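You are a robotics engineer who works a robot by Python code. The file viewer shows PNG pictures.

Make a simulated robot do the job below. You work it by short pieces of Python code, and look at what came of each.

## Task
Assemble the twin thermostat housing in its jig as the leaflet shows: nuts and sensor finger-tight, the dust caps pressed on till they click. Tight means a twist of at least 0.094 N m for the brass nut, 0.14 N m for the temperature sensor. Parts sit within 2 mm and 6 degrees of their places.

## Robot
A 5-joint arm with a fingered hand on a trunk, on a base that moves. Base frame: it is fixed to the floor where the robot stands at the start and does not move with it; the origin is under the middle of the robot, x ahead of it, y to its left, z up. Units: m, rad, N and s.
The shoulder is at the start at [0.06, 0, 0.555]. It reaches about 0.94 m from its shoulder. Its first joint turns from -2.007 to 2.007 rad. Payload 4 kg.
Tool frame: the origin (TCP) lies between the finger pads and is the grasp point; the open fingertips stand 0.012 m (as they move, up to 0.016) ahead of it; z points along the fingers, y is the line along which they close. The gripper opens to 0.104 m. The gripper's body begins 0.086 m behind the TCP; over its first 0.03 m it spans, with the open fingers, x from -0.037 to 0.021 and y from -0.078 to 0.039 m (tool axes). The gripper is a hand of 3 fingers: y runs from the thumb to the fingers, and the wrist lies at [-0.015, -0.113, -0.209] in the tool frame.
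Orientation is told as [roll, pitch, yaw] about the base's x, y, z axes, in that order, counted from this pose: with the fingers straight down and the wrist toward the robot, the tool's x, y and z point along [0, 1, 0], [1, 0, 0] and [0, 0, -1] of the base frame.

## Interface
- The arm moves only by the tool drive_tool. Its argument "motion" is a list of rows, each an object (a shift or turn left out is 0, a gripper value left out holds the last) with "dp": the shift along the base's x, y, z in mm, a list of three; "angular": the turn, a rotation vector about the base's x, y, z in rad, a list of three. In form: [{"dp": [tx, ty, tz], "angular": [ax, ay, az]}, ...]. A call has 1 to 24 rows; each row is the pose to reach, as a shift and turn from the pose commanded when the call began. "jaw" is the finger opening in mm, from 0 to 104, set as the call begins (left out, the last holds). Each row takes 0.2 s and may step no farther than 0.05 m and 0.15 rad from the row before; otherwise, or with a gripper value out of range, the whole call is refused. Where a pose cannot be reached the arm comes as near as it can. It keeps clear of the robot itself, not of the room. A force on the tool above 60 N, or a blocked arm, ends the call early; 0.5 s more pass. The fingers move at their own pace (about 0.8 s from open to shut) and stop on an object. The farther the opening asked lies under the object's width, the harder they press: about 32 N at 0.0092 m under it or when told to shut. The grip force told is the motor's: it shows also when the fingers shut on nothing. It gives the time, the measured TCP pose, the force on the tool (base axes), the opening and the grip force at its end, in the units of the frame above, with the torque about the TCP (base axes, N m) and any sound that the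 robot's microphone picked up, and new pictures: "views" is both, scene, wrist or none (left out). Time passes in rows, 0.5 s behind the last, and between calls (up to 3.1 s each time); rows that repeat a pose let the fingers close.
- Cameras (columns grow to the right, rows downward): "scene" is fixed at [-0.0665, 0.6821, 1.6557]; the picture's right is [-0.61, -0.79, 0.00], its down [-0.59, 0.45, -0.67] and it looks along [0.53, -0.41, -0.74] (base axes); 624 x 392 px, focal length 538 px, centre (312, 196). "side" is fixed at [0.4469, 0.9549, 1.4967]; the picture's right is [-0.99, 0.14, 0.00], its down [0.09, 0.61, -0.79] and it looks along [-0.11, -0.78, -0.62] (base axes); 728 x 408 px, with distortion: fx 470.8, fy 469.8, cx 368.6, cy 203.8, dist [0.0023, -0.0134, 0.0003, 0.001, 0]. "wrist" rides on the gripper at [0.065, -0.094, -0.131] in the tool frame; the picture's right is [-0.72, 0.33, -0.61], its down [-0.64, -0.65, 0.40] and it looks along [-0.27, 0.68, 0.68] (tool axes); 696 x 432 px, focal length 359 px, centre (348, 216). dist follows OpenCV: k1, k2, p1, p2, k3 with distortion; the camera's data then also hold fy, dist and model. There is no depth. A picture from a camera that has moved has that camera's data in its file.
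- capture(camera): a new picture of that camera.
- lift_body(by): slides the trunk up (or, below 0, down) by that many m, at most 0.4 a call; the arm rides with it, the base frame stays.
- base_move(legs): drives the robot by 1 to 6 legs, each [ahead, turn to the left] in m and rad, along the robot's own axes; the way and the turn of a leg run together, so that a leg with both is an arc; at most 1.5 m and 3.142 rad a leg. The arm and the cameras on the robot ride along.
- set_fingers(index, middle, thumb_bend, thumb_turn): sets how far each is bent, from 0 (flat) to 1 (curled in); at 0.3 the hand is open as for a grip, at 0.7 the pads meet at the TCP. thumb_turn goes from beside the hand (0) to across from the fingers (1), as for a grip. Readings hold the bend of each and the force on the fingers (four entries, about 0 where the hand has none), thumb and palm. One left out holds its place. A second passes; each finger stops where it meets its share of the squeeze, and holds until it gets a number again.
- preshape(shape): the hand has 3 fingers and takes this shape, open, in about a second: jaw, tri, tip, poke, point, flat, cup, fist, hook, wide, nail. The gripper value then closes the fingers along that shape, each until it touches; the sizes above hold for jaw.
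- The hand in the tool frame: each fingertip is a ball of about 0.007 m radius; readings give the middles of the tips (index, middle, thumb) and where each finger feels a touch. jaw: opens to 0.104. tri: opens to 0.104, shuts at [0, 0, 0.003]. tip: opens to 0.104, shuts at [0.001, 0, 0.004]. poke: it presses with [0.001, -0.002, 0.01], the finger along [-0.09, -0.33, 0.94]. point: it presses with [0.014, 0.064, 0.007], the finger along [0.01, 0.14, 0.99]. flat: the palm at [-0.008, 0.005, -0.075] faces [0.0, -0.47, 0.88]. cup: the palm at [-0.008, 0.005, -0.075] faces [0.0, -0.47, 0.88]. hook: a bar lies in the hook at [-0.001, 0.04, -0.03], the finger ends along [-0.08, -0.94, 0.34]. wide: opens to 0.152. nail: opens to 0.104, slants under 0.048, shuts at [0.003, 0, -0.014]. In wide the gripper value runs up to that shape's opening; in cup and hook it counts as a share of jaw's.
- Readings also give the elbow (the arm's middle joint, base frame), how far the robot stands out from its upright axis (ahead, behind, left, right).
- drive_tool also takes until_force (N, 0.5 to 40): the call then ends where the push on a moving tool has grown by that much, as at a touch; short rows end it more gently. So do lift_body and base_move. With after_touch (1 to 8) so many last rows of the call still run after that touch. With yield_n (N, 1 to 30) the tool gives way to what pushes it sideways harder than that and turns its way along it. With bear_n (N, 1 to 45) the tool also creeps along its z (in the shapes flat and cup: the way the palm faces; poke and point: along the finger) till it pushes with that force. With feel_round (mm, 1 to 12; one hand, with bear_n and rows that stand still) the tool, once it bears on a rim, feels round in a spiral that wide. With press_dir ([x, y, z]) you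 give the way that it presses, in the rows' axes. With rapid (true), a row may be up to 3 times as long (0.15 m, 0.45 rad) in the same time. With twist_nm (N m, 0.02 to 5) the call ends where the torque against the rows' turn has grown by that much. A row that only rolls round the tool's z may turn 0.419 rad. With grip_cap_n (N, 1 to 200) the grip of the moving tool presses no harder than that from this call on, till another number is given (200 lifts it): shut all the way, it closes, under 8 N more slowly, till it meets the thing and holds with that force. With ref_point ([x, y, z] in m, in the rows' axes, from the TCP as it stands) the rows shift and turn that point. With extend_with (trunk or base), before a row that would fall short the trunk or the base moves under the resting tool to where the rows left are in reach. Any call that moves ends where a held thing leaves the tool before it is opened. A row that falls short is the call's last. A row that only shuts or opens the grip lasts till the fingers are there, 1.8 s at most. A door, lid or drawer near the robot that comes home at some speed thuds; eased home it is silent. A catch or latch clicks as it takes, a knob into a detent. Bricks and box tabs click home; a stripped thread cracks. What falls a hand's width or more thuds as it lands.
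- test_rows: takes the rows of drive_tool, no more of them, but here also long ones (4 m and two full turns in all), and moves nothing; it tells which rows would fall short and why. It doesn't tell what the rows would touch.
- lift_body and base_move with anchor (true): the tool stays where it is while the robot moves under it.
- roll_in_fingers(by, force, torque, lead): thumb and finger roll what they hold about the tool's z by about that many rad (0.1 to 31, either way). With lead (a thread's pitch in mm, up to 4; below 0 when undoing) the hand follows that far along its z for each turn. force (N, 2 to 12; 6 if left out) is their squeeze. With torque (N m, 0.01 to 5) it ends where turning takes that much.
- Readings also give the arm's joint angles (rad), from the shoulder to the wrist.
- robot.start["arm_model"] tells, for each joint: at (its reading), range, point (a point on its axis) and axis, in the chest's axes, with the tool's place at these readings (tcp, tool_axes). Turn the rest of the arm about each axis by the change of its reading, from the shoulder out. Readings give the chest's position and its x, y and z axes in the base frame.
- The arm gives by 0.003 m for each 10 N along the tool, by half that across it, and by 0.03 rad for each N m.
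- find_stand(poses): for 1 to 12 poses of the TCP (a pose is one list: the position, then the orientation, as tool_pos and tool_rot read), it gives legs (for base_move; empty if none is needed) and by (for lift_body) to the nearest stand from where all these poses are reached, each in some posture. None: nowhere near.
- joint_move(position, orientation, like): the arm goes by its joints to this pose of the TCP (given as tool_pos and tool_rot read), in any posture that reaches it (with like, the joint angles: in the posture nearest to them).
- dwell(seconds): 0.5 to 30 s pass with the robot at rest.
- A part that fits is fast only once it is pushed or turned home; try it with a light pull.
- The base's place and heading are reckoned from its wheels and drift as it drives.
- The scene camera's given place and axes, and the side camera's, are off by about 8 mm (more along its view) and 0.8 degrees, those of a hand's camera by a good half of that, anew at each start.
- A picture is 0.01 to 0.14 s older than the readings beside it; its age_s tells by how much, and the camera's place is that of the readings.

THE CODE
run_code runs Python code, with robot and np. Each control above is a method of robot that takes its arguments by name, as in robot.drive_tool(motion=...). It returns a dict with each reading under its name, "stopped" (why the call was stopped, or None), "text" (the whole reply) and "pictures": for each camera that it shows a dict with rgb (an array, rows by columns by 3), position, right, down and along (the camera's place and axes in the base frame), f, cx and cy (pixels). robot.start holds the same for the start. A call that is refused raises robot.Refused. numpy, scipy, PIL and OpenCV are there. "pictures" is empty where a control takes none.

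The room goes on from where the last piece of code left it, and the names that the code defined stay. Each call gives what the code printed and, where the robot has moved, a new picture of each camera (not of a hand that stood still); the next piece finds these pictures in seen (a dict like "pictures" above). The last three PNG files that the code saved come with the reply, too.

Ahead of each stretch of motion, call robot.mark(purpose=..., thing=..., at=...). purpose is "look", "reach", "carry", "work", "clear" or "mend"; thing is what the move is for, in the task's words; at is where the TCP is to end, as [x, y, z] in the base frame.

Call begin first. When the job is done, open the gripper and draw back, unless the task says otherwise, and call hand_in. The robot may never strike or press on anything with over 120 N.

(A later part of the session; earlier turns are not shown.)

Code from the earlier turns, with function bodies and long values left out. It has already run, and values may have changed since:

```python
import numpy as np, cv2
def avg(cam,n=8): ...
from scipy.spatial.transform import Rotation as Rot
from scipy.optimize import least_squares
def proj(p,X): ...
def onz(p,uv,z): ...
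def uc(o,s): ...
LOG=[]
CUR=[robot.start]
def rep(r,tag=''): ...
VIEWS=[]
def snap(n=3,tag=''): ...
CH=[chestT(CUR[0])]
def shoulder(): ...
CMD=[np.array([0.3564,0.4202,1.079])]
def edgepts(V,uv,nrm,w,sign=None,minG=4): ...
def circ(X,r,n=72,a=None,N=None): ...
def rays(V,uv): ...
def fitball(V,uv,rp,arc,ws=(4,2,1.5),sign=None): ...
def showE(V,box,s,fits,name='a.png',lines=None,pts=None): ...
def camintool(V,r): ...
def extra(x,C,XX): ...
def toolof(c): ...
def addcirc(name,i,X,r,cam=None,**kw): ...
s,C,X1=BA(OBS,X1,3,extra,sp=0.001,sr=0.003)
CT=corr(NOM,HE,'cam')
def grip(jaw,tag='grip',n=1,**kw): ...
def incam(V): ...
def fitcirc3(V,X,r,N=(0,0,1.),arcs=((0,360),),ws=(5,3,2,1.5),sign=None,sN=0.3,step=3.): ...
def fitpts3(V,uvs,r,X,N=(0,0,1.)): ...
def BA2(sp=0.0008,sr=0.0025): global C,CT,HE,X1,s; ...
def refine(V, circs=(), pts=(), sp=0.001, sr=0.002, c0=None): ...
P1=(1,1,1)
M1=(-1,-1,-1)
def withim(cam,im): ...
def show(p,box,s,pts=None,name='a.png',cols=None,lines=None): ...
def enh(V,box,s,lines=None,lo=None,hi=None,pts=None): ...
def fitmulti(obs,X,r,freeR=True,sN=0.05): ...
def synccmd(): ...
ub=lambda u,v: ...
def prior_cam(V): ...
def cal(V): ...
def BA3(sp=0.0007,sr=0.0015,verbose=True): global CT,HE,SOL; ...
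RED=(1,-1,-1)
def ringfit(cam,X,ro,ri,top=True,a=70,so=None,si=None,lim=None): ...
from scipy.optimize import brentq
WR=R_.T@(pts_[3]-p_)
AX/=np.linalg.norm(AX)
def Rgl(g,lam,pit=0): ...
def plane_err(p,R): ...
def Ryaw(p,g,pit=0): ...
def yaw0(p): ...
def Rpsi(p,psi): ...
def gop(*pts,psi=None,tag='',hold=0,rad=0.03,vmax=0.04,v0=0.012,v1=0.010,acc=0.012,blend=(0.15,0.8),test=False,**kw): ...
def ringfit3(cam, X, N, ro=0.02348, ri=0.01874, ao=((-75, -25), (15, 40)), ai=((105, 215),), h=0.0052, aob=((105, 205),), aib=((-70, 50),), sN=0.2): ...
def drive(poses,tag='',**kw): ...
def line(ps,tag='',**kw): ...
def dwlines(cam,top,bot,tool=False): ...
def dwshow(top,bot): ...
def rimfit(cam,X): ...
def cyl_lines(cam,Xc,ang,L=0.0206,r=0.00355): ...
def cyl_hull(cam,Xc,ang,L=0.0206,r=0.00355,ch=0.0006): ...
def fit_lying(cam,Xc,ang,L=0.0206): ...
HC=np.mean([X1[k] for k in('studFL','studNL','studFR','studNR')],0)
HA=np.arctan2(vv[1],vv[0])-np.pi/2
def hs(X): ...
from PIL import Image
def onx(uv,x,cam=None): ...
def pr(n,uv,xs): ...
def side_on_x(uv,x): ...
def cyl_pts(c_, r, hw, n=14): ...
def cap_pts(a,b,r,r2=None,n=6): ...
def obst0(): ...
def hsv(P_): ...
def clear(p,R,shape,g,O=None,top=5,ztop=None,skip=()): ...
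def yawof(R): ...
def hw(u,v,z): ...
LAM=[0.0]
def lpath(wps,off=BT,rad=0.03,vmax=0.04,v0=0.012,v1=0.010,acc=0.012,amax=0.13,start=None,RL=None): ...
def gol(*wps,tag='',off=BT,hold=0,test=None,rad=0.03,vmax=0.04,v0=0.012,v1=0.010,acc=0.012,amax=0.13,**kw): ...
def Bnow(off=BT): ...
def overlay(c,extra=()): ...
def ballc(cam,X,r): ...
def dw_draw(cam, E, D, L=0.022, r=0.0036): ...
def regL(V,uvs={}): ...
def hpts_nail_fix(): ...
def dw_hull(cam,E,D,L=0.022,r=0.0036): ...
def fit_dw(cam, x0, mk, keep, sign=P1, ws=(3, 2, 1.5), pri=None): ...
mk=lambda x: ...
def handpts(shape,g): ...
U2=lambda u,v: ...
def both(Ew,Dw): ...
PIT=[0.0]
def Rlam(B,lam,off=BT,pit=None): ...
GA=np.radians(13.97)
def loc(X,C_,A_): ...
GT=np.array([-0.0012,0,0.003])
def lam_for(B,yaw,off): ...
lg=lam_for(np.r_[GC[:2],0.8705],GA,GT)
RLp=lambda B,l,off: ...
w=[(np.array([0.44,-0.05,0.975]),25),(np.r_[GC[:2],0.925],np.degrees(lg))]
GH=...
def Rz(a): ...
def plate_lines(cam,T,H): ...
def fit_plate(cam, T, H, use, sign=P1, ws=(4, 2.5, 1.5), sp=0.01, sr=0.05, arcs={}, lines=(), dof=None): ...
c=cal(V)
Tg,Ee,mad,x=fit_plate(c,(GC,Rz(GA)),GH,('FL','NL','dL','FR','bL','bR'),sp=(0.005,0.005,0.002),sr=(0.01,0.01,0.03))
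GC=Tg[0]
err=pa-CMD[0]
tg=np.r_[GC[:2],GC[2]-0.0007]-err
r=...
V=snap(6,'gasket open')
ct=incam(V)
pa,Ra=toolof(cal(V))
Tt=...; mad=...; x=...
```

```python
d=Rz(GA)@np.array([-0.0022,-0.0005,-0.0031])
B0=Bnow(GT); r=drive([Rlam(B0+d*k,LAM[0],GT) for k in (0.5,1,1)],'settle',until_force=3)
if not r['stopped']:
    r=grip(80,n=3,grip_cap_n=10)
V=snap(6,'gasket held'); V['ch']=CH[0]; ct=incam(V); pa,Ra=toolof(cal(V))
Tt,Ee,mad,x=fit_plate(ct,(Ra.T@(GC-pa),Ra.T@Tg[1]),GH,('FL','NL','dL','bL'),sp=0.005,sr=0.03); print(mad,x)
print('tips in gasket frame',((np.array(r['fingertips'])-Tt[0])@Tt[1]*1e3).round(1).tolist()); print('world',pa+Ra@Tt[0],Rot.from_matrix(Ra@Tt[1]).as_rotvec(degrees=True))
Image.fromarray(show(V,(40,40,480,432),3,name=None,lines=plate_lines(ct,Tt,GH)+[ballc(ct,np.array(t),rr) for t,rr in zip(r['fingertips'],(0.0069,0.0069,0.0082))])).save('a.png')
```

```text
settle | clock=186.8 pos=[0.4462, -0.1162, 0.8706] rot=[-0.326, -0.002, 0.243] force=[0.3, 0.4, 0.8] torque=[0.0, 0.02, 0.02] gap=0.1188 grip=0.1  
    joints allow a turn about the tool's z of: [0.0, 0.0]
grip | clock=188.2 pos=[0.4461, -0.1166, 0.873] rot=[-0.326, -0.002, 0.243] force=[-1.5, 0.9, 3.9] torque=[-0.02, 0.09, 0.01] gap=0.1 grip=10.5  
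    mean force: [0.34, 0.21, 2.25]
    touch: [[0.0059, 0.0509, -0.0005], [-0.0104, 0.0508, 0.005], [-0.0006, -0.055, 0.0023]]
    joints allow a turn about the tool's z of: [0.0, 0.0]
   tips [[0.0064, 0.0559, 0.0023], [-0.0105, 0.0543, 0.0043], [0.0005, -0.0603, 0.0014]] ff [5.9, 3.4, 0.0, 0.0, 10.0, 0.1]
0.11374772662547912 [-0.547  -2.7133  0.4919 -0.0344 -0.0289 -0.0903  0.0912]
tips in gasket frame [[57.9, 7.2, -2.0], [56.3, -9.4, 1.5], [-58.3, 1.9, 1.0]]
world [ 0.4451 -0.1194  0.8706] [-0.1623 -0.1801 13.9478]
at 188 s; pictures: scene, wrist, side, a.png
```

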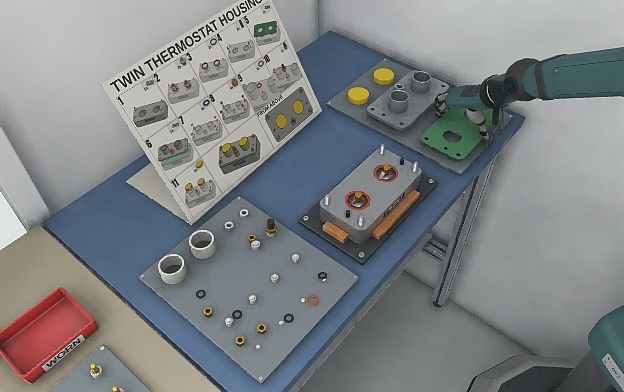

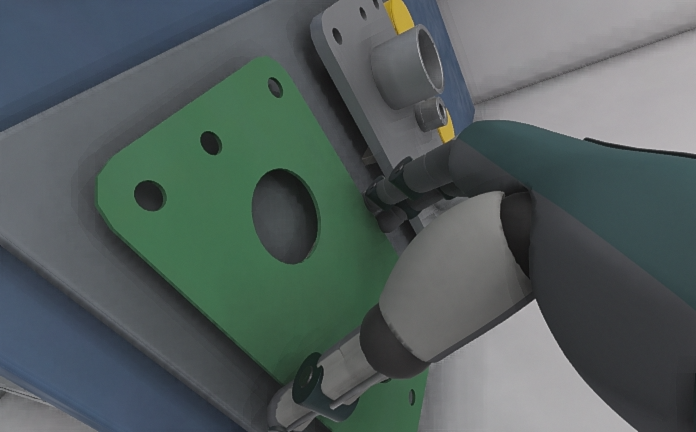

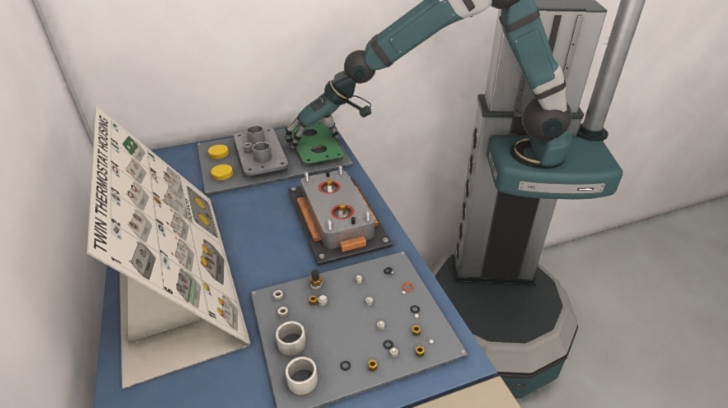

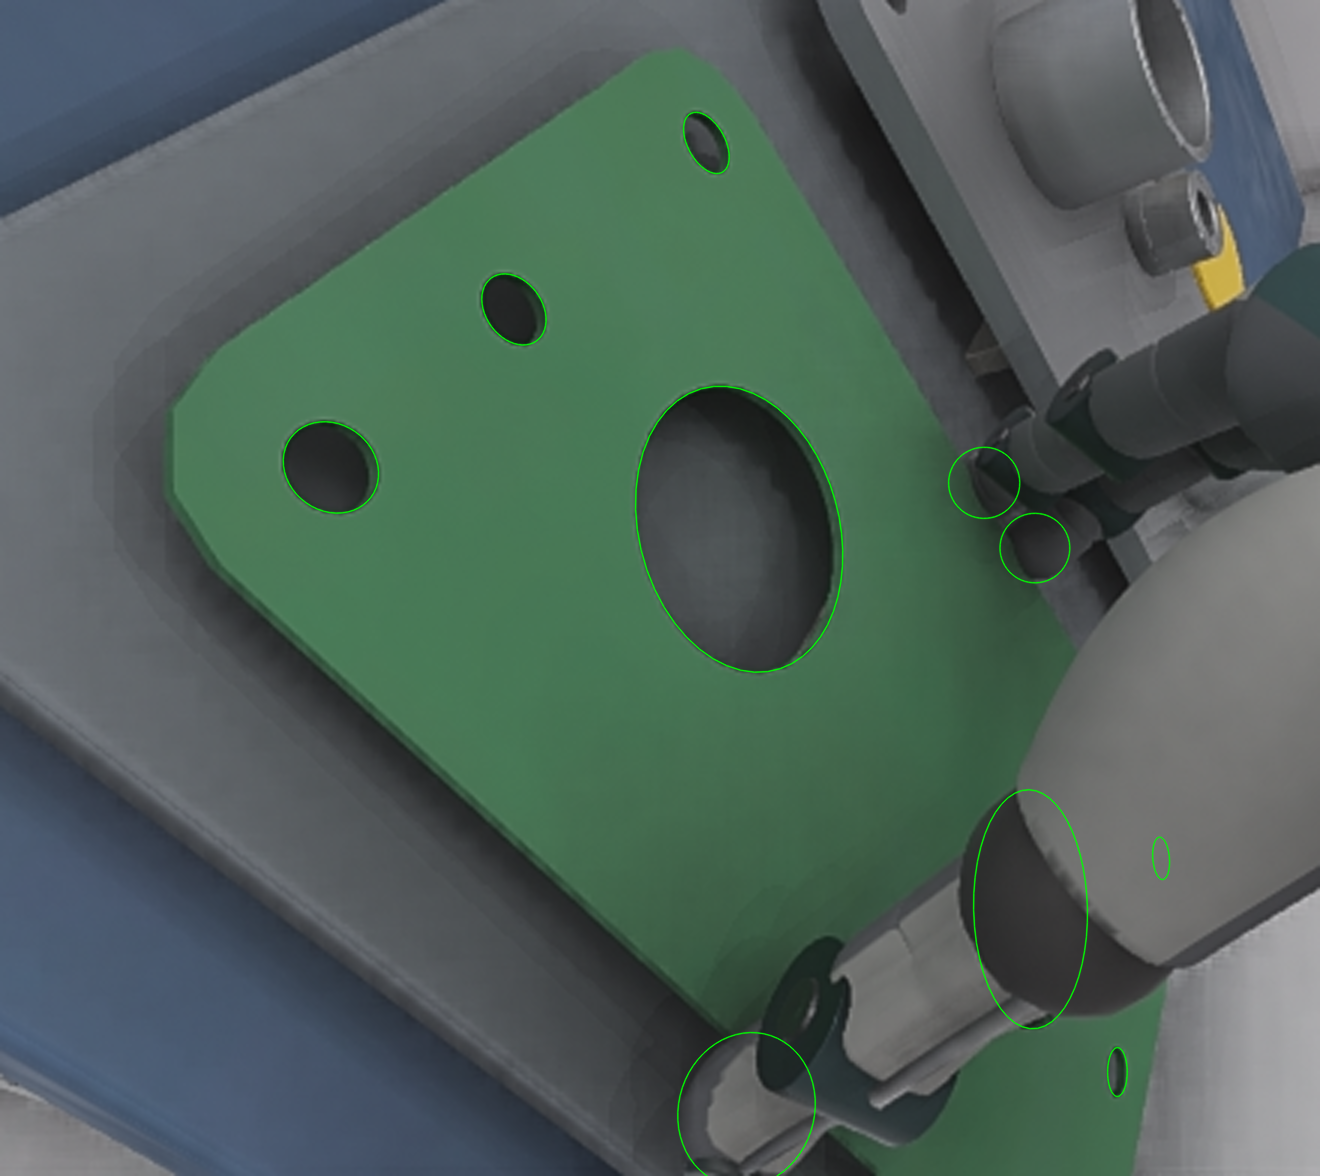

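```python
Tt0=Tt; hd=CUR[0]['robot x, y, heading'][2]; hv=np.array([np.cos(hd),np.sin(hd),0])
def plate_target(Tt,Cw,Aw,sh=None):
    # tool pose that puts the held plate level at Cw with yaw Aw; returns pose and how far it is off the arm's plane
    R=Rz(Aw)@Tt[1].T; p=Cw-R@Tt[0]; sh=shoulder() if sh is None else sh
    a=(p+R@WR-sh)[:2]; b=(R@AX)[:2]; return p,R,np.arcsin((a[0]*b[1]-a[1]*b[0])/np.linalg.norm(a)/np.linalg.norm(b))
Hc=np.r_[HC[:2],0.95]
s=brentq(lambda s:plate_target(Tt,Hc,HA,shoulder()+hv*s)[2],0.1,0.5); print('drive',s)
robot.mark(purpose='carry',thing='gasket',at=[float(HC[0]),float(HC[1]),0.902])
B0=Bnow(Tt[0]); l0=np.degrees(LAM[0])
r=gol((B0+[0,0,0.045],l0),(Hc-hv*s,l0),tag='lift gasket',off=Tt[0],rad=0.025,vmax=0.02,v0=0.004,v1=0.008,acc=0.004); print(r['fingertips'],r['finger forces'])
V=snap(6,'gasket lifted'); V['ch']=CH[0]; ct=incam(V); pa,Ra=toolof(cal(V))
Tt,Ee,mad,x=fit_plate(ct,Tt0,GH,('FL','NL','dL','bL'),sp=0.005,sr=0.05,sign=None); print(mad,x)
print('tips in gasket frame',((np.array(r['fingertips'])-Tt[0])@Tt[1]*1e3).round(1).tolist()); print('world',pa+Ra@Tt[0],Rot.from_matrix(Ra@Tt[1]).as_rotvec(degrees=True))
Image.fromarray(show(V,(40,40,480,432),3,name=None,lines=plate_lines(ct,Tt,GH))).save('a.png')
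```

```text
drive 0.2908126875387738
lift gasket | clock=189.5 pos=[0.4453, -0.1148, 0.8955] rot=[-0.326, -0.002, 0.243] force=[-0.5, 1.1, -0.3] torque=[-0.05, -0.02, -0.03] gap=0.0841 grip=10.1 STOP: stopped in row 5: the held thing left the tool; the commanded pose is now the measured one
    joints allow a turn about the tool's z of: [0.0, 0.0]
    stopped in row 5: the held thing left the tool; the commanded pose is now the measured one
[[0.0064, 0.0478, 0.004], [-0.0109, 0.0467, 0.0047], [0.0, -0.0486, 0.003]] [0.1, 0.0, 0.0, 0.0, 0.0, 0.1]
0.632804874490019 [ 0.2296 -0.9525 -2.2002  1.0863  1.0476 -0.7643 -0.0853]
tips in gasket frame [[50.8, 5.5, -5.0], [49.6, -11.0, 0.0], [-45.7, 0.2, -3.0]]
world [ 0.443  -0.1171  0.8954] [ 0.3761  0.6015 14.1927]
at 189 s; pictures: scene, wrist, side, a.png
```

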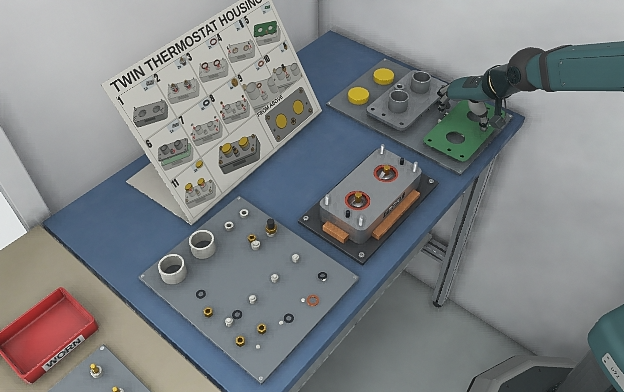

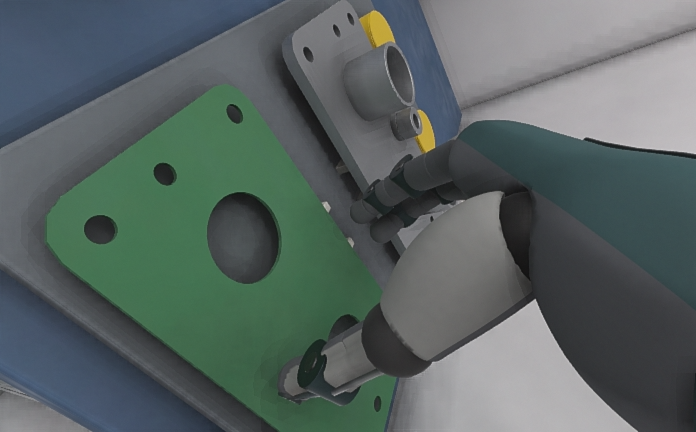

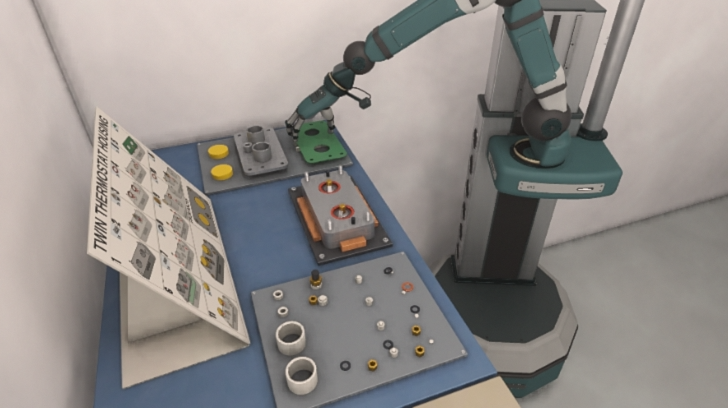

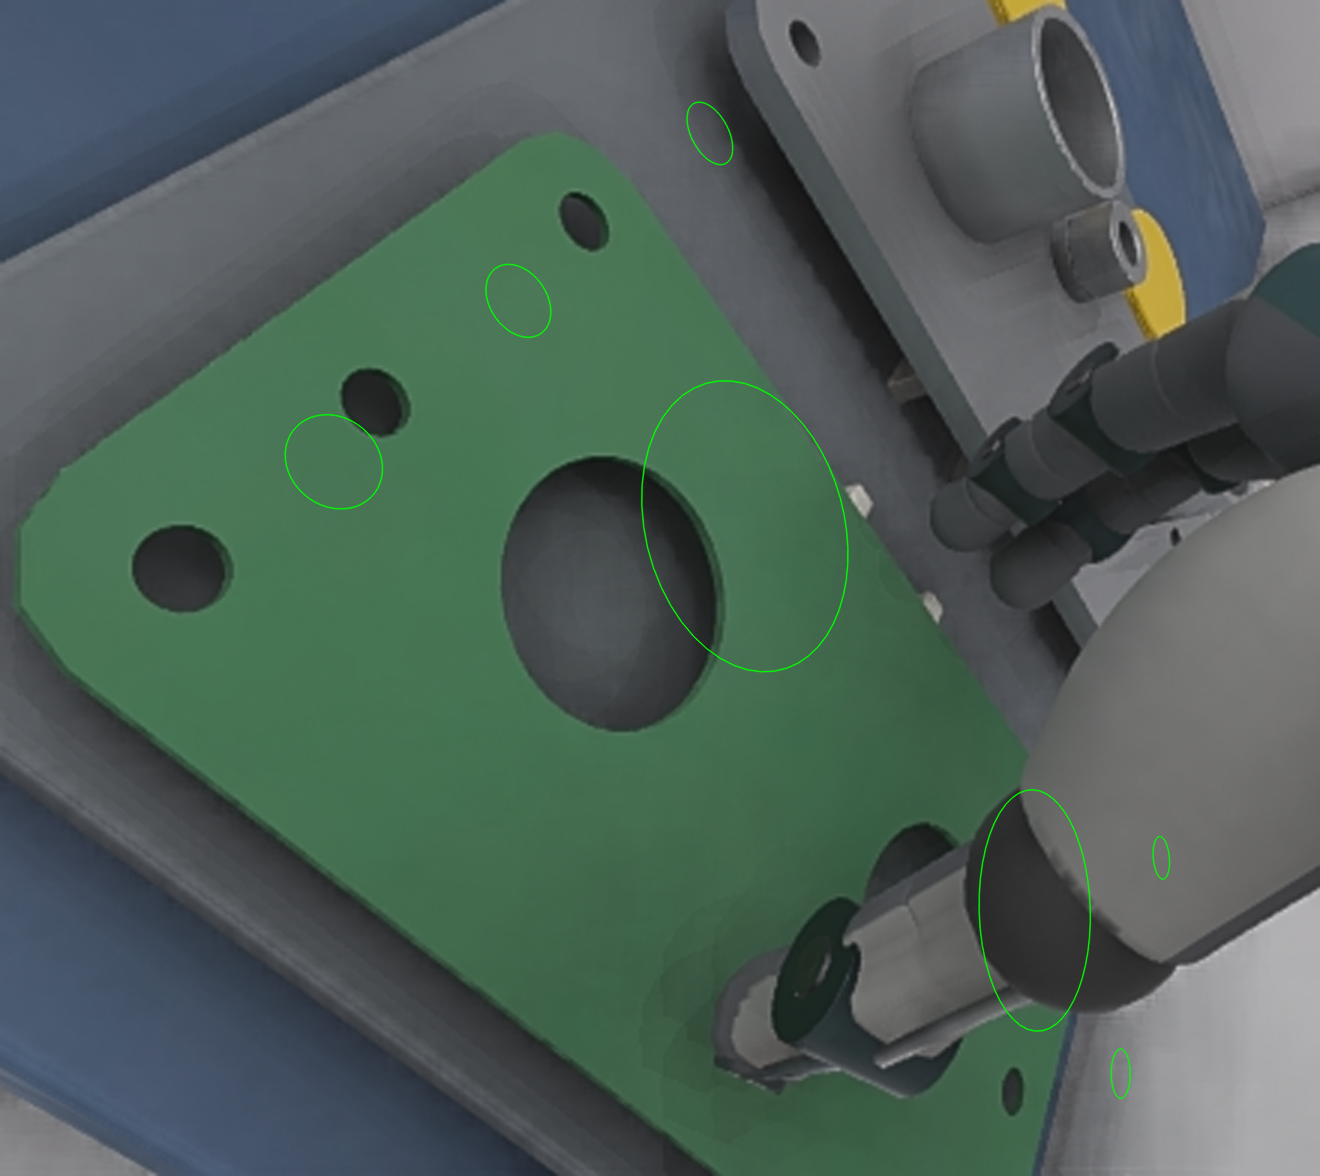

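```python
V=snap(8,'gasket back'); V['ch']=CH[0]; c=cal(V); pa,Ra=toolof(c)
U=uc((40,40),3); obs={'FL':U(584,221),'dL':U(375,402),'NL':U(182,568),'NR':U(1012,1092)}
Q=np.array([onz(c,v,0.8709) for v in obs.values()]); M_=np.array([[GH[k][0],GH[k][1]] for k in obs])*1e-3
so=least_squares(lambda x:((M_@Rz(x[2])[:2,:2].T+x[:2])-Q[:,:2]).ravel()*1e3,[0.44,-0.12,GA]); print(so.x,so.fun)
Tg,Ee,mad,x=fit_plate(c,(np.r_[so.x[:2],0.8709],Rz(so.x[2])),GH,('FL','NL','dL','NR','bL'),sp=(0.005,0.005,0.002),sr=(0.03,0.03,0.03))
print(Tg[0],Rot.from_matrix(Tg[1]).as_rotvec(degrees=True),mad,loc(Tg[0],GC,GA),(pa-CMD[0])*1e3)
print('tray corners',loc(X1['t2c'],Tg[0],GA),loc(X1['t2d'],Tg[0],GA))
Image.fromarray(show(V,(0,40,440,432),3,name=None,lines=plate_lines(c,Tg,GH))).save('a.png')
```

```text
[ 0.451  -0.115   0.4042] [-1.5056  6.7371  1.0537  0.1162  2.5114 -4.1587 -2.0595 -2.6945]
[ 0.4512 -0.1137  0.8714] [ 0.9247  0.1099 24.9832] 0.18727469454943957 [4.6 3.4] [0.0335 0.3341 0.2467]
tray corners [-68.4 108.2] [ -70.1 -117.6]
at 189 s; pictures: a.png
```

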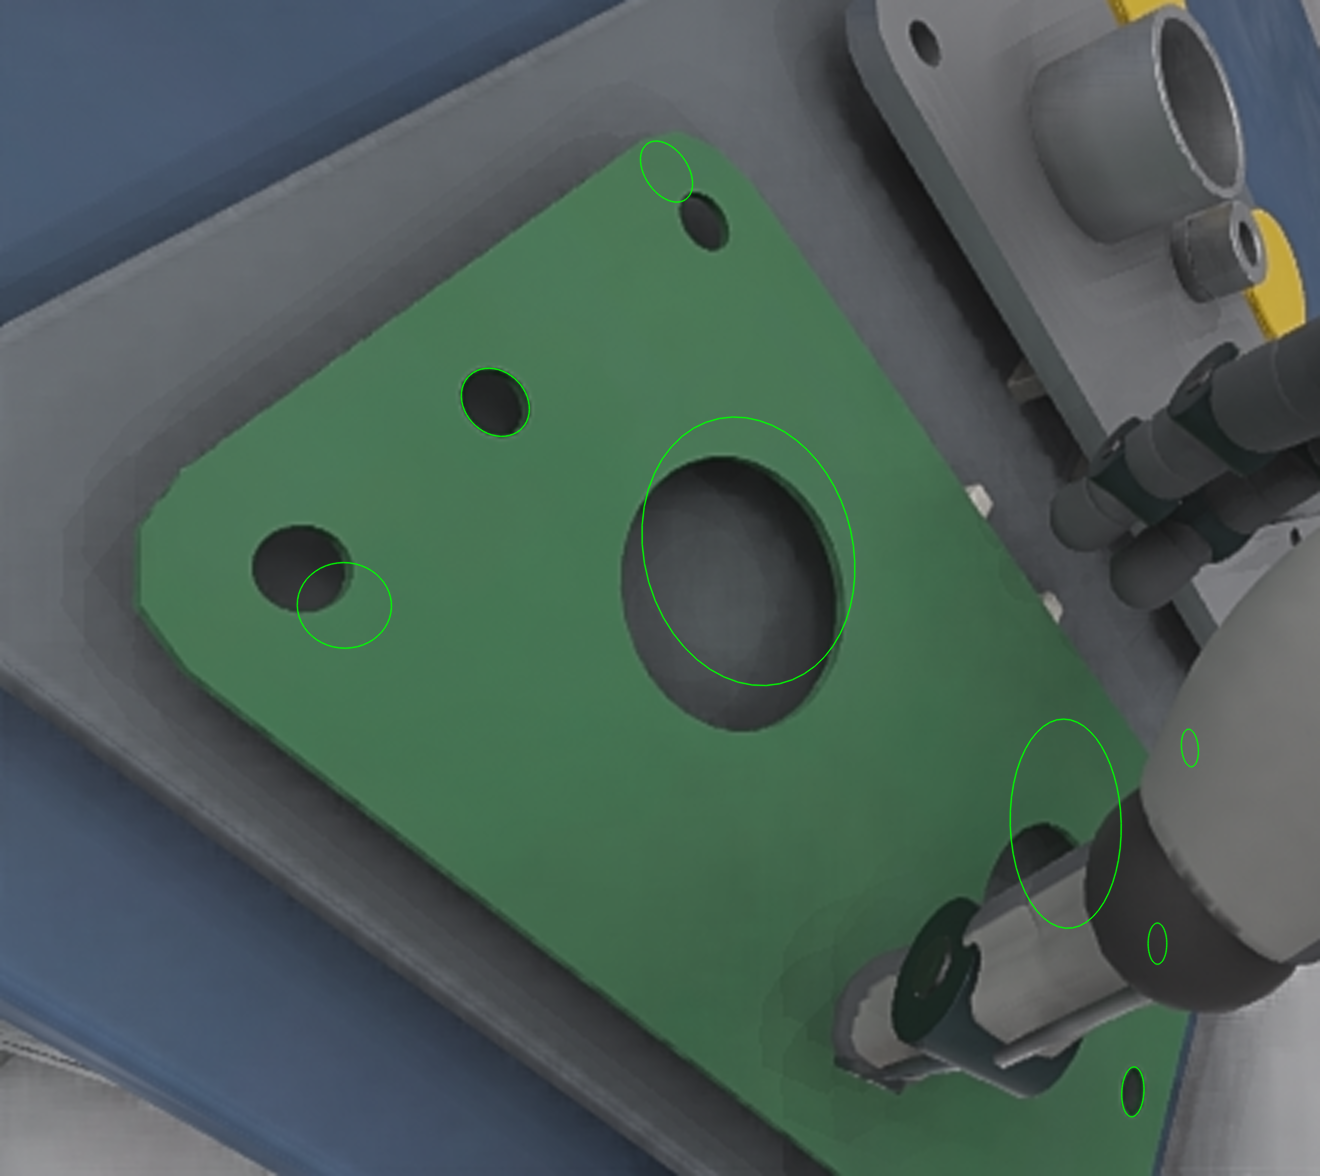

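```python
obs['dR']=obs.pop('NR')
Q=np.array([onz(c,v,0.8709) for v in obs.values()]); M_=np.array([[GH[k][0],GH[k][1]] for k in obs])*1e-3
so=least_squares(lambda x:((M_@Rz(x[2])[:2,:2].T+x[:2])-Q[:,:2]).ravel()*1e3,[0.44,-0.12,GA]); print(so.x,so.fun)
Tg,Ee,mad,x=fit_plate(c,(np.r_[so.x[:2],0.8709],Rz(so.x[2])),GH,('FL','NL','dL','dR','bL'),sp=(0.005,0.005,0.002),sr=(0.03,0.03,0.03))
print(Tg[0],Rot.from_matrix(Tg[1]).as_rotvec(degrees=True),mad,loc(Tg[0],GC,GA),(pa-CMD[0])*1e3)
print('tray corners',loc(X1['t2c'],Tg[0],GA),loc(X1['t2d'],Tg[0],GA))
for uv in ((968,490),(990,505),(1043,597),(1060,612)): print('rib end',loc(onz(c,uc((0,40),3)(*uv),0.8695),GC,GA))
print('tray near edge',[loc(onz(c,uc((0,40),3)(*uv),0.8567),Tg[0],GA) for uv in ((20,672),(400,975),(640,1160))])
Image.fromarray(show(V,(0,40,440,432),3,name=None,lines=plate_lines(c,Tg,GH))).save('a.png')
```

```text
[ 0.4381 -0.1206  0.2556] [-0.1463 -0.1708  0.1189 -0.0921  0.1386 -0.1675 -0.1111  0.4304]
[ 0.4381 -0.1205  0.8712] [-0.0959 -0.215  14.6457] 0.1167068818365012 [-9.7 -0.1] [0.0335 0.3341 0.2467]
tray corners [-54.1 111.7] [ -55.7 -114.1]
rib end [45.5 19.7]
rib end [48.5 13.3]
rib end [ 46.2 -10.3]
rib end [ 48.  -16.6]
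tray near edge [array([-58.9,  94.3]), array([-60.9,  44.5]), array([-62.1,   1. ])]
at 189 s; pictures: a.png
```

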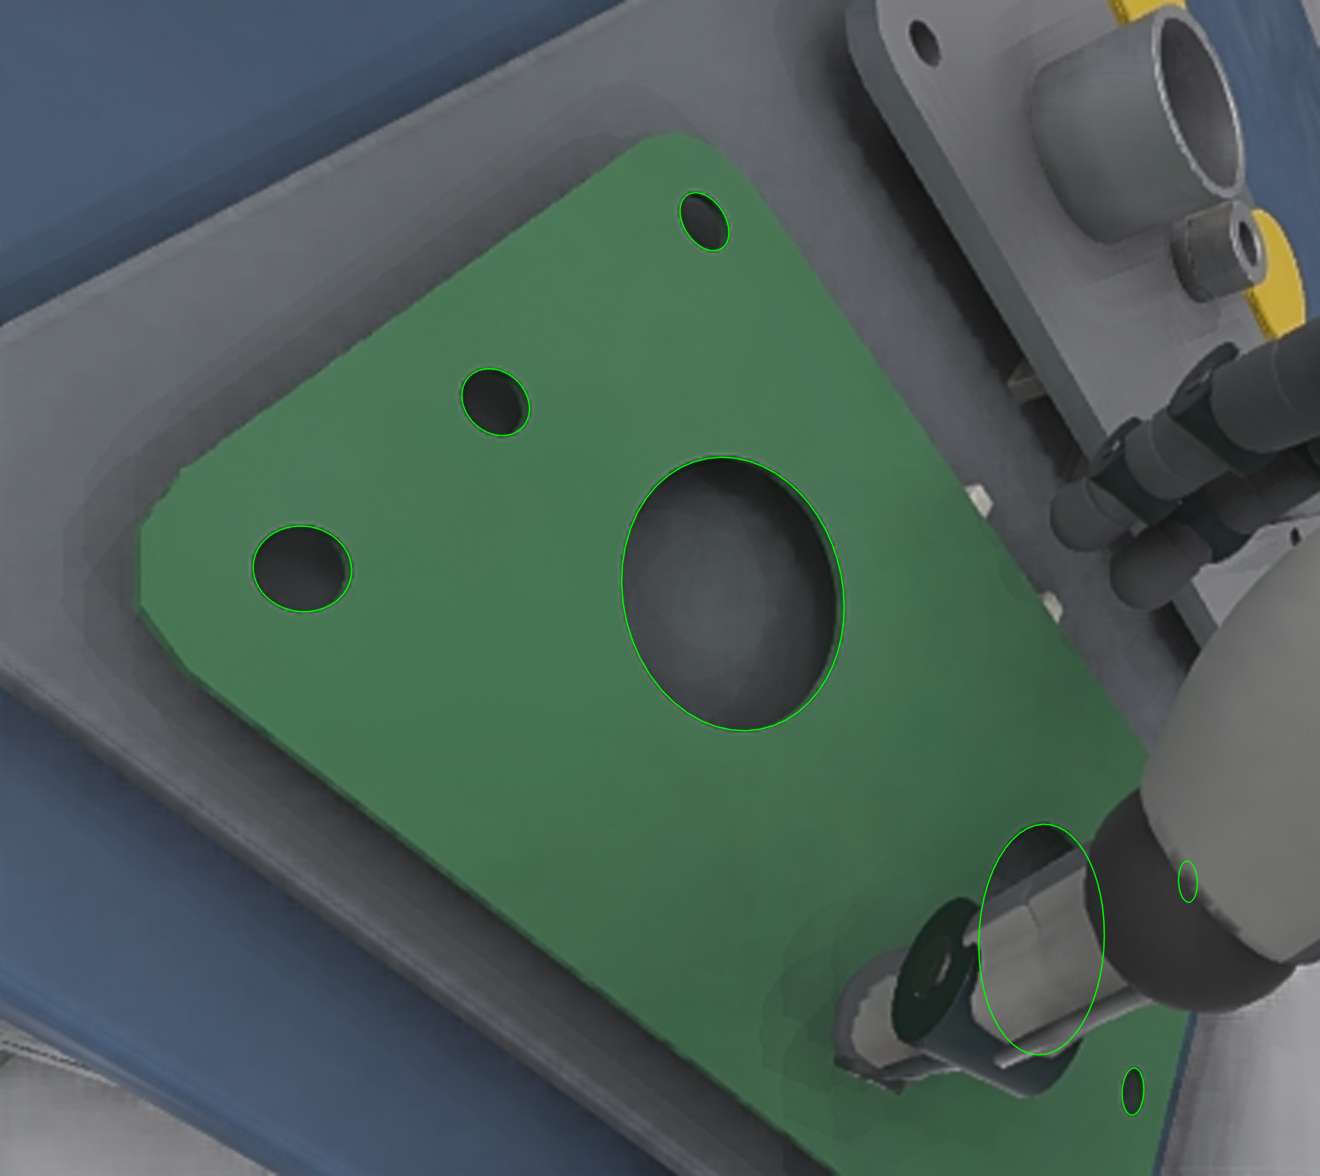

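```python
Vg=[v for v in VIEWS if v['tag']=='gasket held'][-1]; Vo=[v for v in VIEWS if v['tag']=='gasket open'][-1]
a=enh(Vg,(255,330,375,432),7,lo=10,hi=130); b=enh(Vg,(350,140,470,242),7,lo=10,hi=110)
Image.fromarray(np.hstack([a,b])).save('a.png')
Image.fromarray(np.hstack([enh(avg('side',8),(275,85,355,155),9,lo=20,hi=200),enh(avg('scene',8),(430,70,510,140),9,lo=20,hi=200)])).save('b.png')
for tag,rr in LOG[-6:]: print(tag,rr['bend'],rr['fingertips'],rr['finger_gap'])
```

```text
over gasket [0.33, 0.93, 0.35, 0.98] [[0.0001, 0.056, 0.0034], [-0.009, -0.0047, -0.0471], [0.0001, -0.0579, 0.0013]] 0.0904
wide [0.15, 0.2, 0.0, 1.0] [[0.0062, 0.0818, -0.0123], [-0.0109, 0.077, -0.0104], [-0.0003, -0.0826, -0.0138]] 0.1485
down [0.28, 0.27, 0.12, 0.98] [[0.0055, 0.0645, -0.0007], [-0.0114, 0.0644, 0.0019], [0.0, -0.0645, -0.0021]] 0.1167
settle [0.27, 0.26, 0.07, 0.98] [[0.0061, 0.0654, -0.0012], [-0.0103, 0.0659, 0.0001], [-0.0002, -0.0655, -0.0015]] 0.1188
grip [0.32, 0.33, 0.34, 0.97] [[0.0064, 0.0559, 0.0023], [-0.0105, 0.0543, 0.0043], [0.0005, -0.0603, 0.0014]] 0.1
lift gasket [0.38, 0.39, 0.37, 0.98] [[0.0064, 0.0478, 0.004], [-0.0109, 0.0467, 0.0047], [0.0, -0.0486, 0.003]] 0.0841
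at 189 s; pictures: a.png, b.png
```

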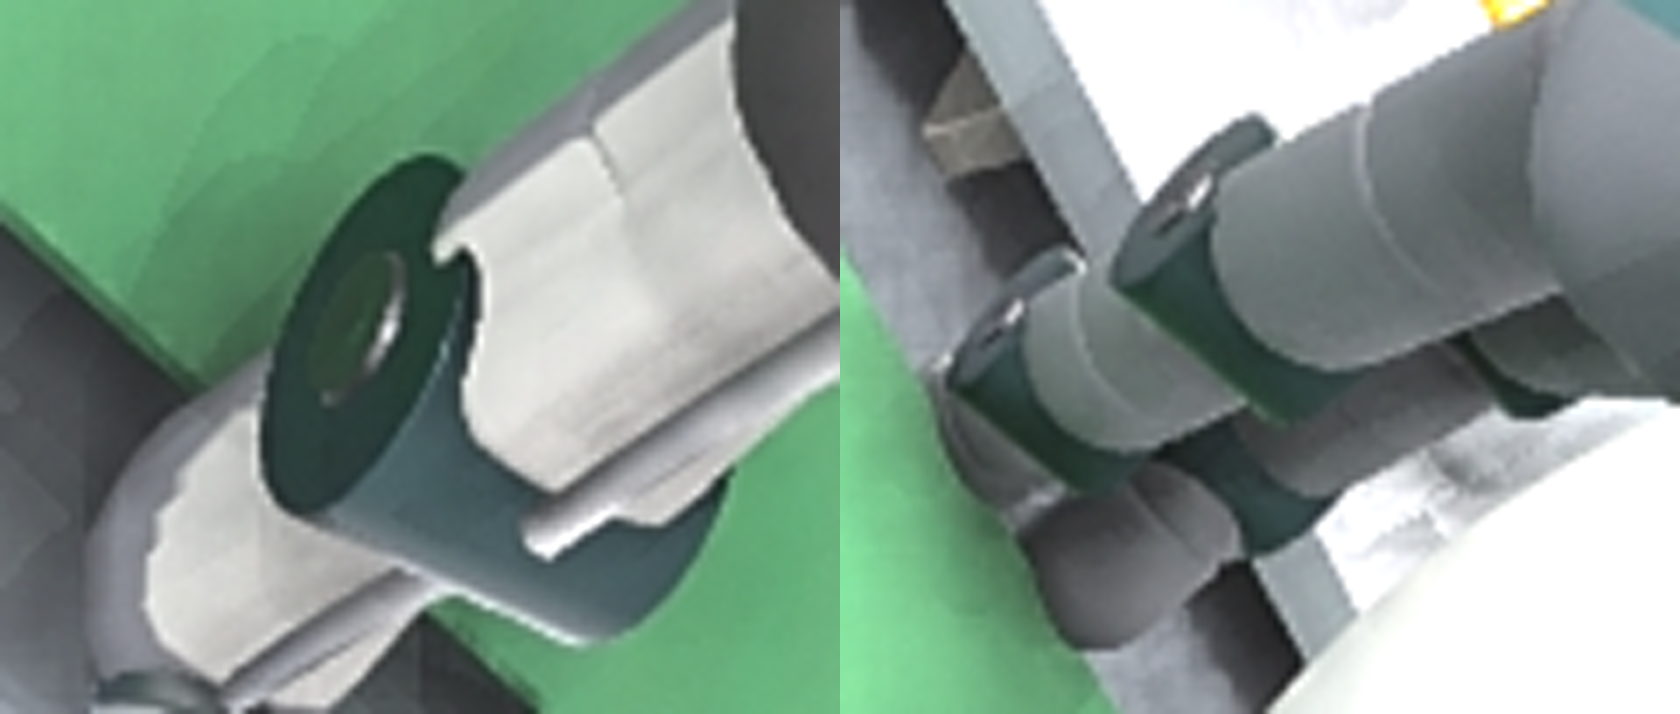

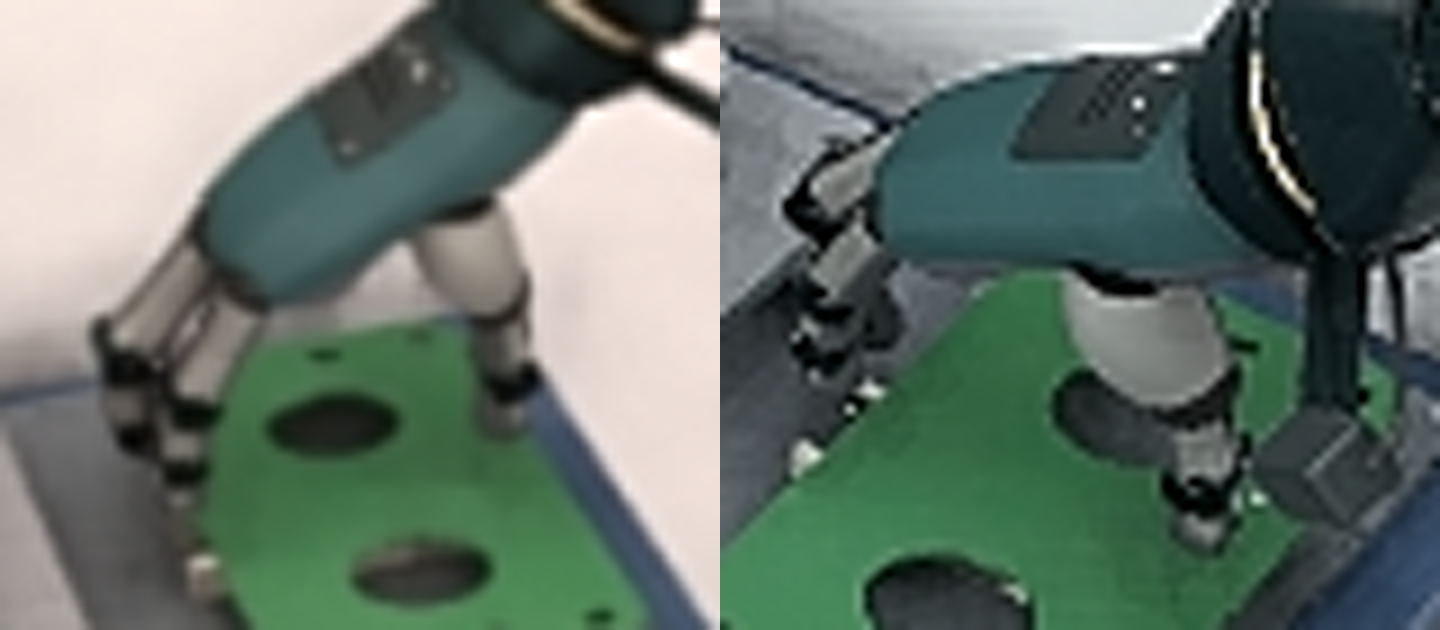

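```python
q=uc((255,330),7)
for xx in (8.5,9.5,10.5): print(xx,np.round(onx(q(362,330),xx*1e-3)*1e3,1), 'far face rim',np.round(onx(q(590,640),-xx*1e-3)*1e3,1),'near rim',np.round(onx(q(305,515),xx*1e-3)*1e3,1))
# thumb ball from its outline
ctg=incam(Vg); E_=np.array([q(*p) for p in ((100,490),(87,560),(92,630),(135,440),(180,405))]); D_=rays(ctg,E_)
def fb(x):
    X=np.array([0.0005,x[0],x[1]]); d=X-CT['position']; return (np.linalg.norm(np.cross(D_,d),axis=1)-0.0082)*1e3
so=least_squares(fb,[-0.06,0.002],x_scale=1e-3); print(so.x*1e3,so.fun)
q2=uc((350,140),7)
for xx in (14,15.5,17): print('idx DIP',xx,np.round(onx(q2(1005-840,325),xx*1e-3)*1e3,1),'PIP',np.round(onx(q2(1185-840,205),(xx+4)*1e-3)*1e3,1))
print(Tt0[0]*1e3,Tt0[1])
```

```text
8.5 [  8.5 -54.6 -17.2] far face rim [ -8.5 -60.7 -18.3] near rim [  8.5 -63.4 -19.1]
9.5 [  9.5 -55.3 -19.2] far face rim [ -9.5 -60.2 -16.8] near rim [  9.5 -64.  -21. ]
10.5 [ 10.5 -56.1 -21.1] far face rim [-10.5 -59.7 -15.4] near rim [ 10.5 -64.6 -22.9]
[-60.5463   0.1957] [ 0.1489 -0.1004 -0.0124  0.0171 -0.0848]
idx DIP 14 [ 14.   49.5 -13.2] PIP [ 18.   37.4 -40.1]
idx DIP 15.5 [ 15.5  45.3 -16.5] PIP [ 19.5  33.1 -42.9]
idx DIP 17 [ 17.   41.  -19.9] PIP [ 21.   28.9 -45.6]
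[-1.0513 -1.9665  2.8458] [[-0.0006  0.9483 -0.3175]
 [ 1.     -0.     -0.0019]
 [-0.0018 -0.3175 -0.9483]]
at 189 s; pictures: none, as the robot has not moved
```

```python
robot.mark(purpose='mend',thing='gasket',at=[float(GC[0]),float(GC[1]),0.868])
zlast=[rr for t,rr in LOG if t=='settle'][-1]['cmd']; Blast=zlast[0]+zlast[1]@GT; print(Blast,loc(Blast,GC,GA))
# which sign of pitch lowers the thumb?
print([(pt,np.round((Rlam(Blast,LAM[0],GT,np.radians(pt))[1]@[0,-0.06,0])[2]*1e3,1)) for pt in (-1.4,1.4)])
PIT[0]=np.radians(-1.4); lg2=np.degrees(brentq(lambda l:np.radians(yawof(Rlam(Blast,l,GT)[1]))-GA,0,1)); print(lg2)
eu=Rz(GA)@np.array([1e-3,0,0]); Bf=Blast+eu*3.0+[0,0,-0.0031]; B0=Bnow(GT)
r=gol((np.r_[(Bf-eu*8)[:2],B0[2]],lg2),tag='open',off=GT,jaw=127,hold=2,v0=0.004,v1=0.004); print(r['fingertips'])
r=gol((Bf-eu*8,lg2),(Bf,lg2),tag='down',off=GT,rad=0.003,vmax=0.008,v0=0.005,v1=0.003,acc=0.003,until_force=3); print(r['fingertips'])
V=snap(4,'gasket open 2'); V['ch']=CH[0]; ct=incam(V); pa,Ra=toolof(cal(V))
Tt,Ee,mad,x=fit_plate(ct,(Ra.T@(Tg[0]+eu*2-pa),Ra.T@Tg[1]),GH,('FL','NL','dL','bL'),sp=0.005,sr=0.03,ws=(6,4,2.5,1.5)); print(mad,x)
print('tips in gasket frame',((np.array(r['fingertips'])-Tt[0])@Tt[1]*1e3).round(1).tolist()); print('world',pa+Ra@Tt[0],Rot.from_matrix(Ra@Tt[1]).as_rotvec(degrees=True),loc(pa+Ra@Tt[0],GC,GA))
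Image.fromarray(show(V,(40,40,480,432),3,name=None,lines=plate_lines(ct,Tt,GH))).save('a.png')
```

```text
[ 0.4465 -0.1177  0.8689] [-0.9  0.7]
[(-1.4, np.float64(-1.5)), (1.4, np.float64(1.5))]
19.20772592006827
open | clock=190.4 pos=[0.4398, -0.1172, 0.8961] rot=[-0.337, -0.028, 0.242] force=[-0.9, 0.4, 0.3] torque=[0.03, 0.02, 0.01] gap=0.1272 grip=0.0  
    mean force: [0.02, 0.08, -0.06]
    joints allow a turn about the tool's z of: [0.0, 0.0]
[[0.0059, 0.0706, -0.004], [-0.0111, 0.0699, -0.003], [-0.001, -0.071, -0.0037]]
down | clock=192.2 pos=[0.4475, -0.1146, 0.8678] rot=[-0.336, -0.027, 0.245] force=[-0.3, 0.1, -0.3] torque=[-0.01, -0.03, 0.01] gap=0.1281 grip=0.1  
    touch: [-, -, [0.0007, -0.0636, -0.006]]
    joints allow a turn about the tool's z of: [0.0, 0.0]
[[0.0065, 0.0708, -0.0053], [-0.0107, 0.071, -0.0027], [0.0005, -0.0719, -0.0049]]
0.11222456185070753 [-0.6782 -0.4344  0.2783  0.3303 -0.2213  0.7815  0.1002]
tips in gasket frame [[81.1, 10.7, 1.8], [81.2, -6.4, 4.9], [-61.6, 5.3, -0.0]]
world [ 0.4398 -0.1209  0.8711] [-0.2137 -0.1967 14.1575] [-8.2 -0.8]
at 192 s; pictures: scene, wrist, side, a.png
```

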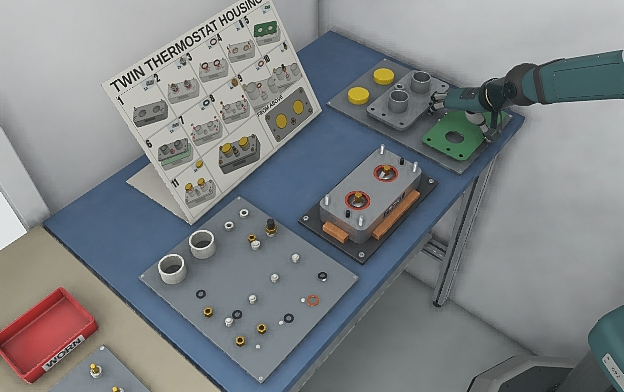

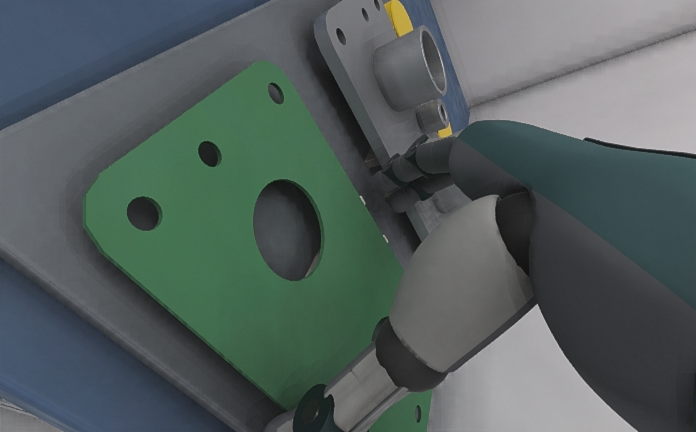

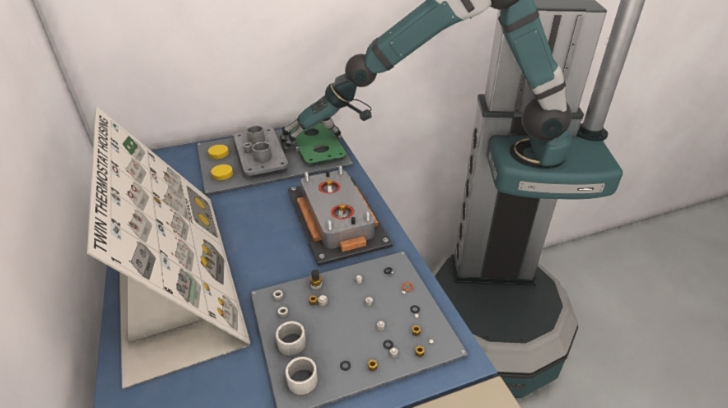

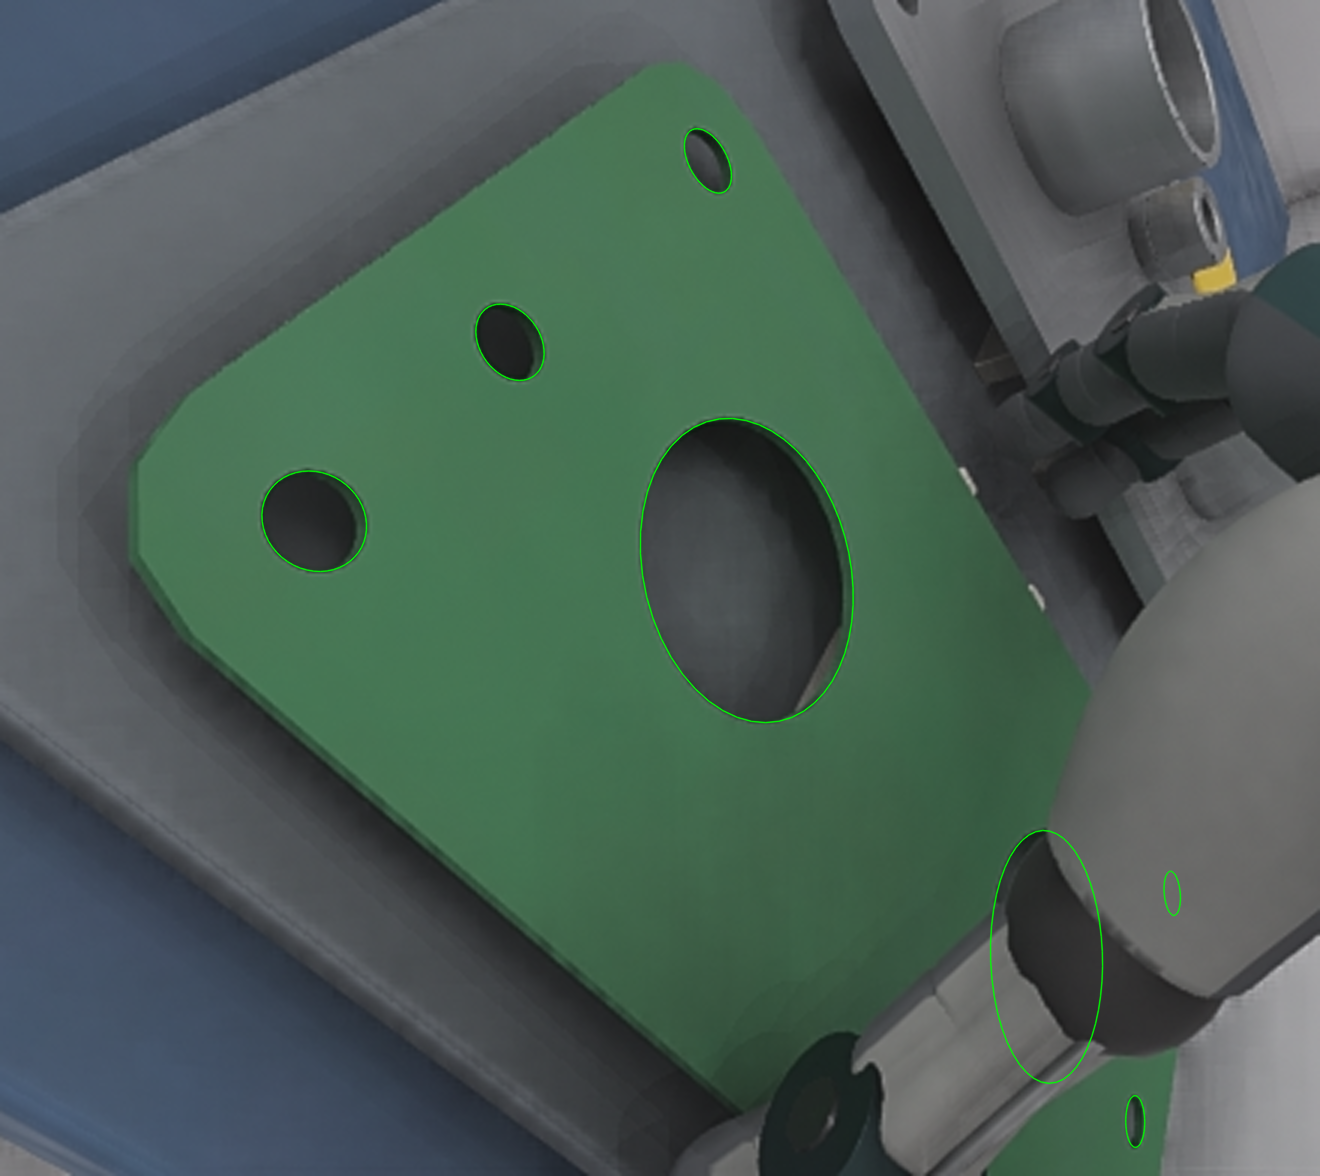

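```python
r=grip(80,n=3,grip_cap_n=4)
def gfit(tag,T0,use=('FL','NL','dL','bL'),n=4,ws=(6,4,2.5,1.5),sign=None,H=None,**k):
    V=snap(n,tag); V['ch']=CH[0]; ct=incam(V); pa,Ra=toolof(cal(V))
    T,Ee,mad,x=fit_plate(ct,T0,H or GH,use,sp=0.005,sr=0.05,ws=ws,sign=sign,**k)
    print(tag,'mad',round(mad,2),'in hand',(T[0]*1e3).round(2),'dx',x.round(2)); print('  tips',((np.array(CUR[0]['fingertips'])-T[0])@T[1]*1e3).round(1).tolist(),'world',(pa+Ra@T[0]).round(4),Rot.from_matrix(Ra@T[1]).as_rotvec(degrees=True).round(2))
    return V,T
tt=np.array(r['fingertips'])[2]; T0=(Tt[0]+Tt[1][:,0]*((tt-Tt[0])@Tt[1][:,0]+0.0605),Tt[1])
V,Tt=gfit('gasket held 2',T0,sign=P1)
Image.fromarray(show(V,(40,40,480,432),3,name=None,lines=plate_lines(CT,Tt,GH))).save('a.png')
```

```text
grip | clock=194.0 pos=[0.4505, -0.1152, 0.8699] rot=[-0.335, -0.028, 0.246] force=[2.2, 0.1, 0.8] torque=[0.04, -0.02, 0.0] gap=0.1164 grip=4.0  
    mean force: [1.0, 0.23, 1.3]
    touch: [[0.0091, 0.0475, -0.0008], [-0.0134, 0.0473, 0.0043], [0.0012, -0.0606, -0.0047]]
    joints allow a turn about the tool's z of: [0.0, 0.0]
   tips [[0.0055, 0.0518, 0.0047], [-0.0095, 0.0515, 0.0038], [0.0005, -0.069, -0.004]] ff [2.7, 1.1, 0.0, 0.0, 1.2, 0.1]
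gasket held 2 mad 0.12 in hand [-3.51 -7.18 -0.71] dx [0.35 1.31 1.13 0.15 0.03 0.06 0.1 ]
  tips [[59.2, 6.7, -6.6], [58.7, -7.2, -0.8], [-61.8, 5.0, 0.3]] world [ 0.4438 -0.1203  0.8715] [-0.17 -0.17 14.08]
at 194 s; pictures: scene, wrist, side, a.png
```

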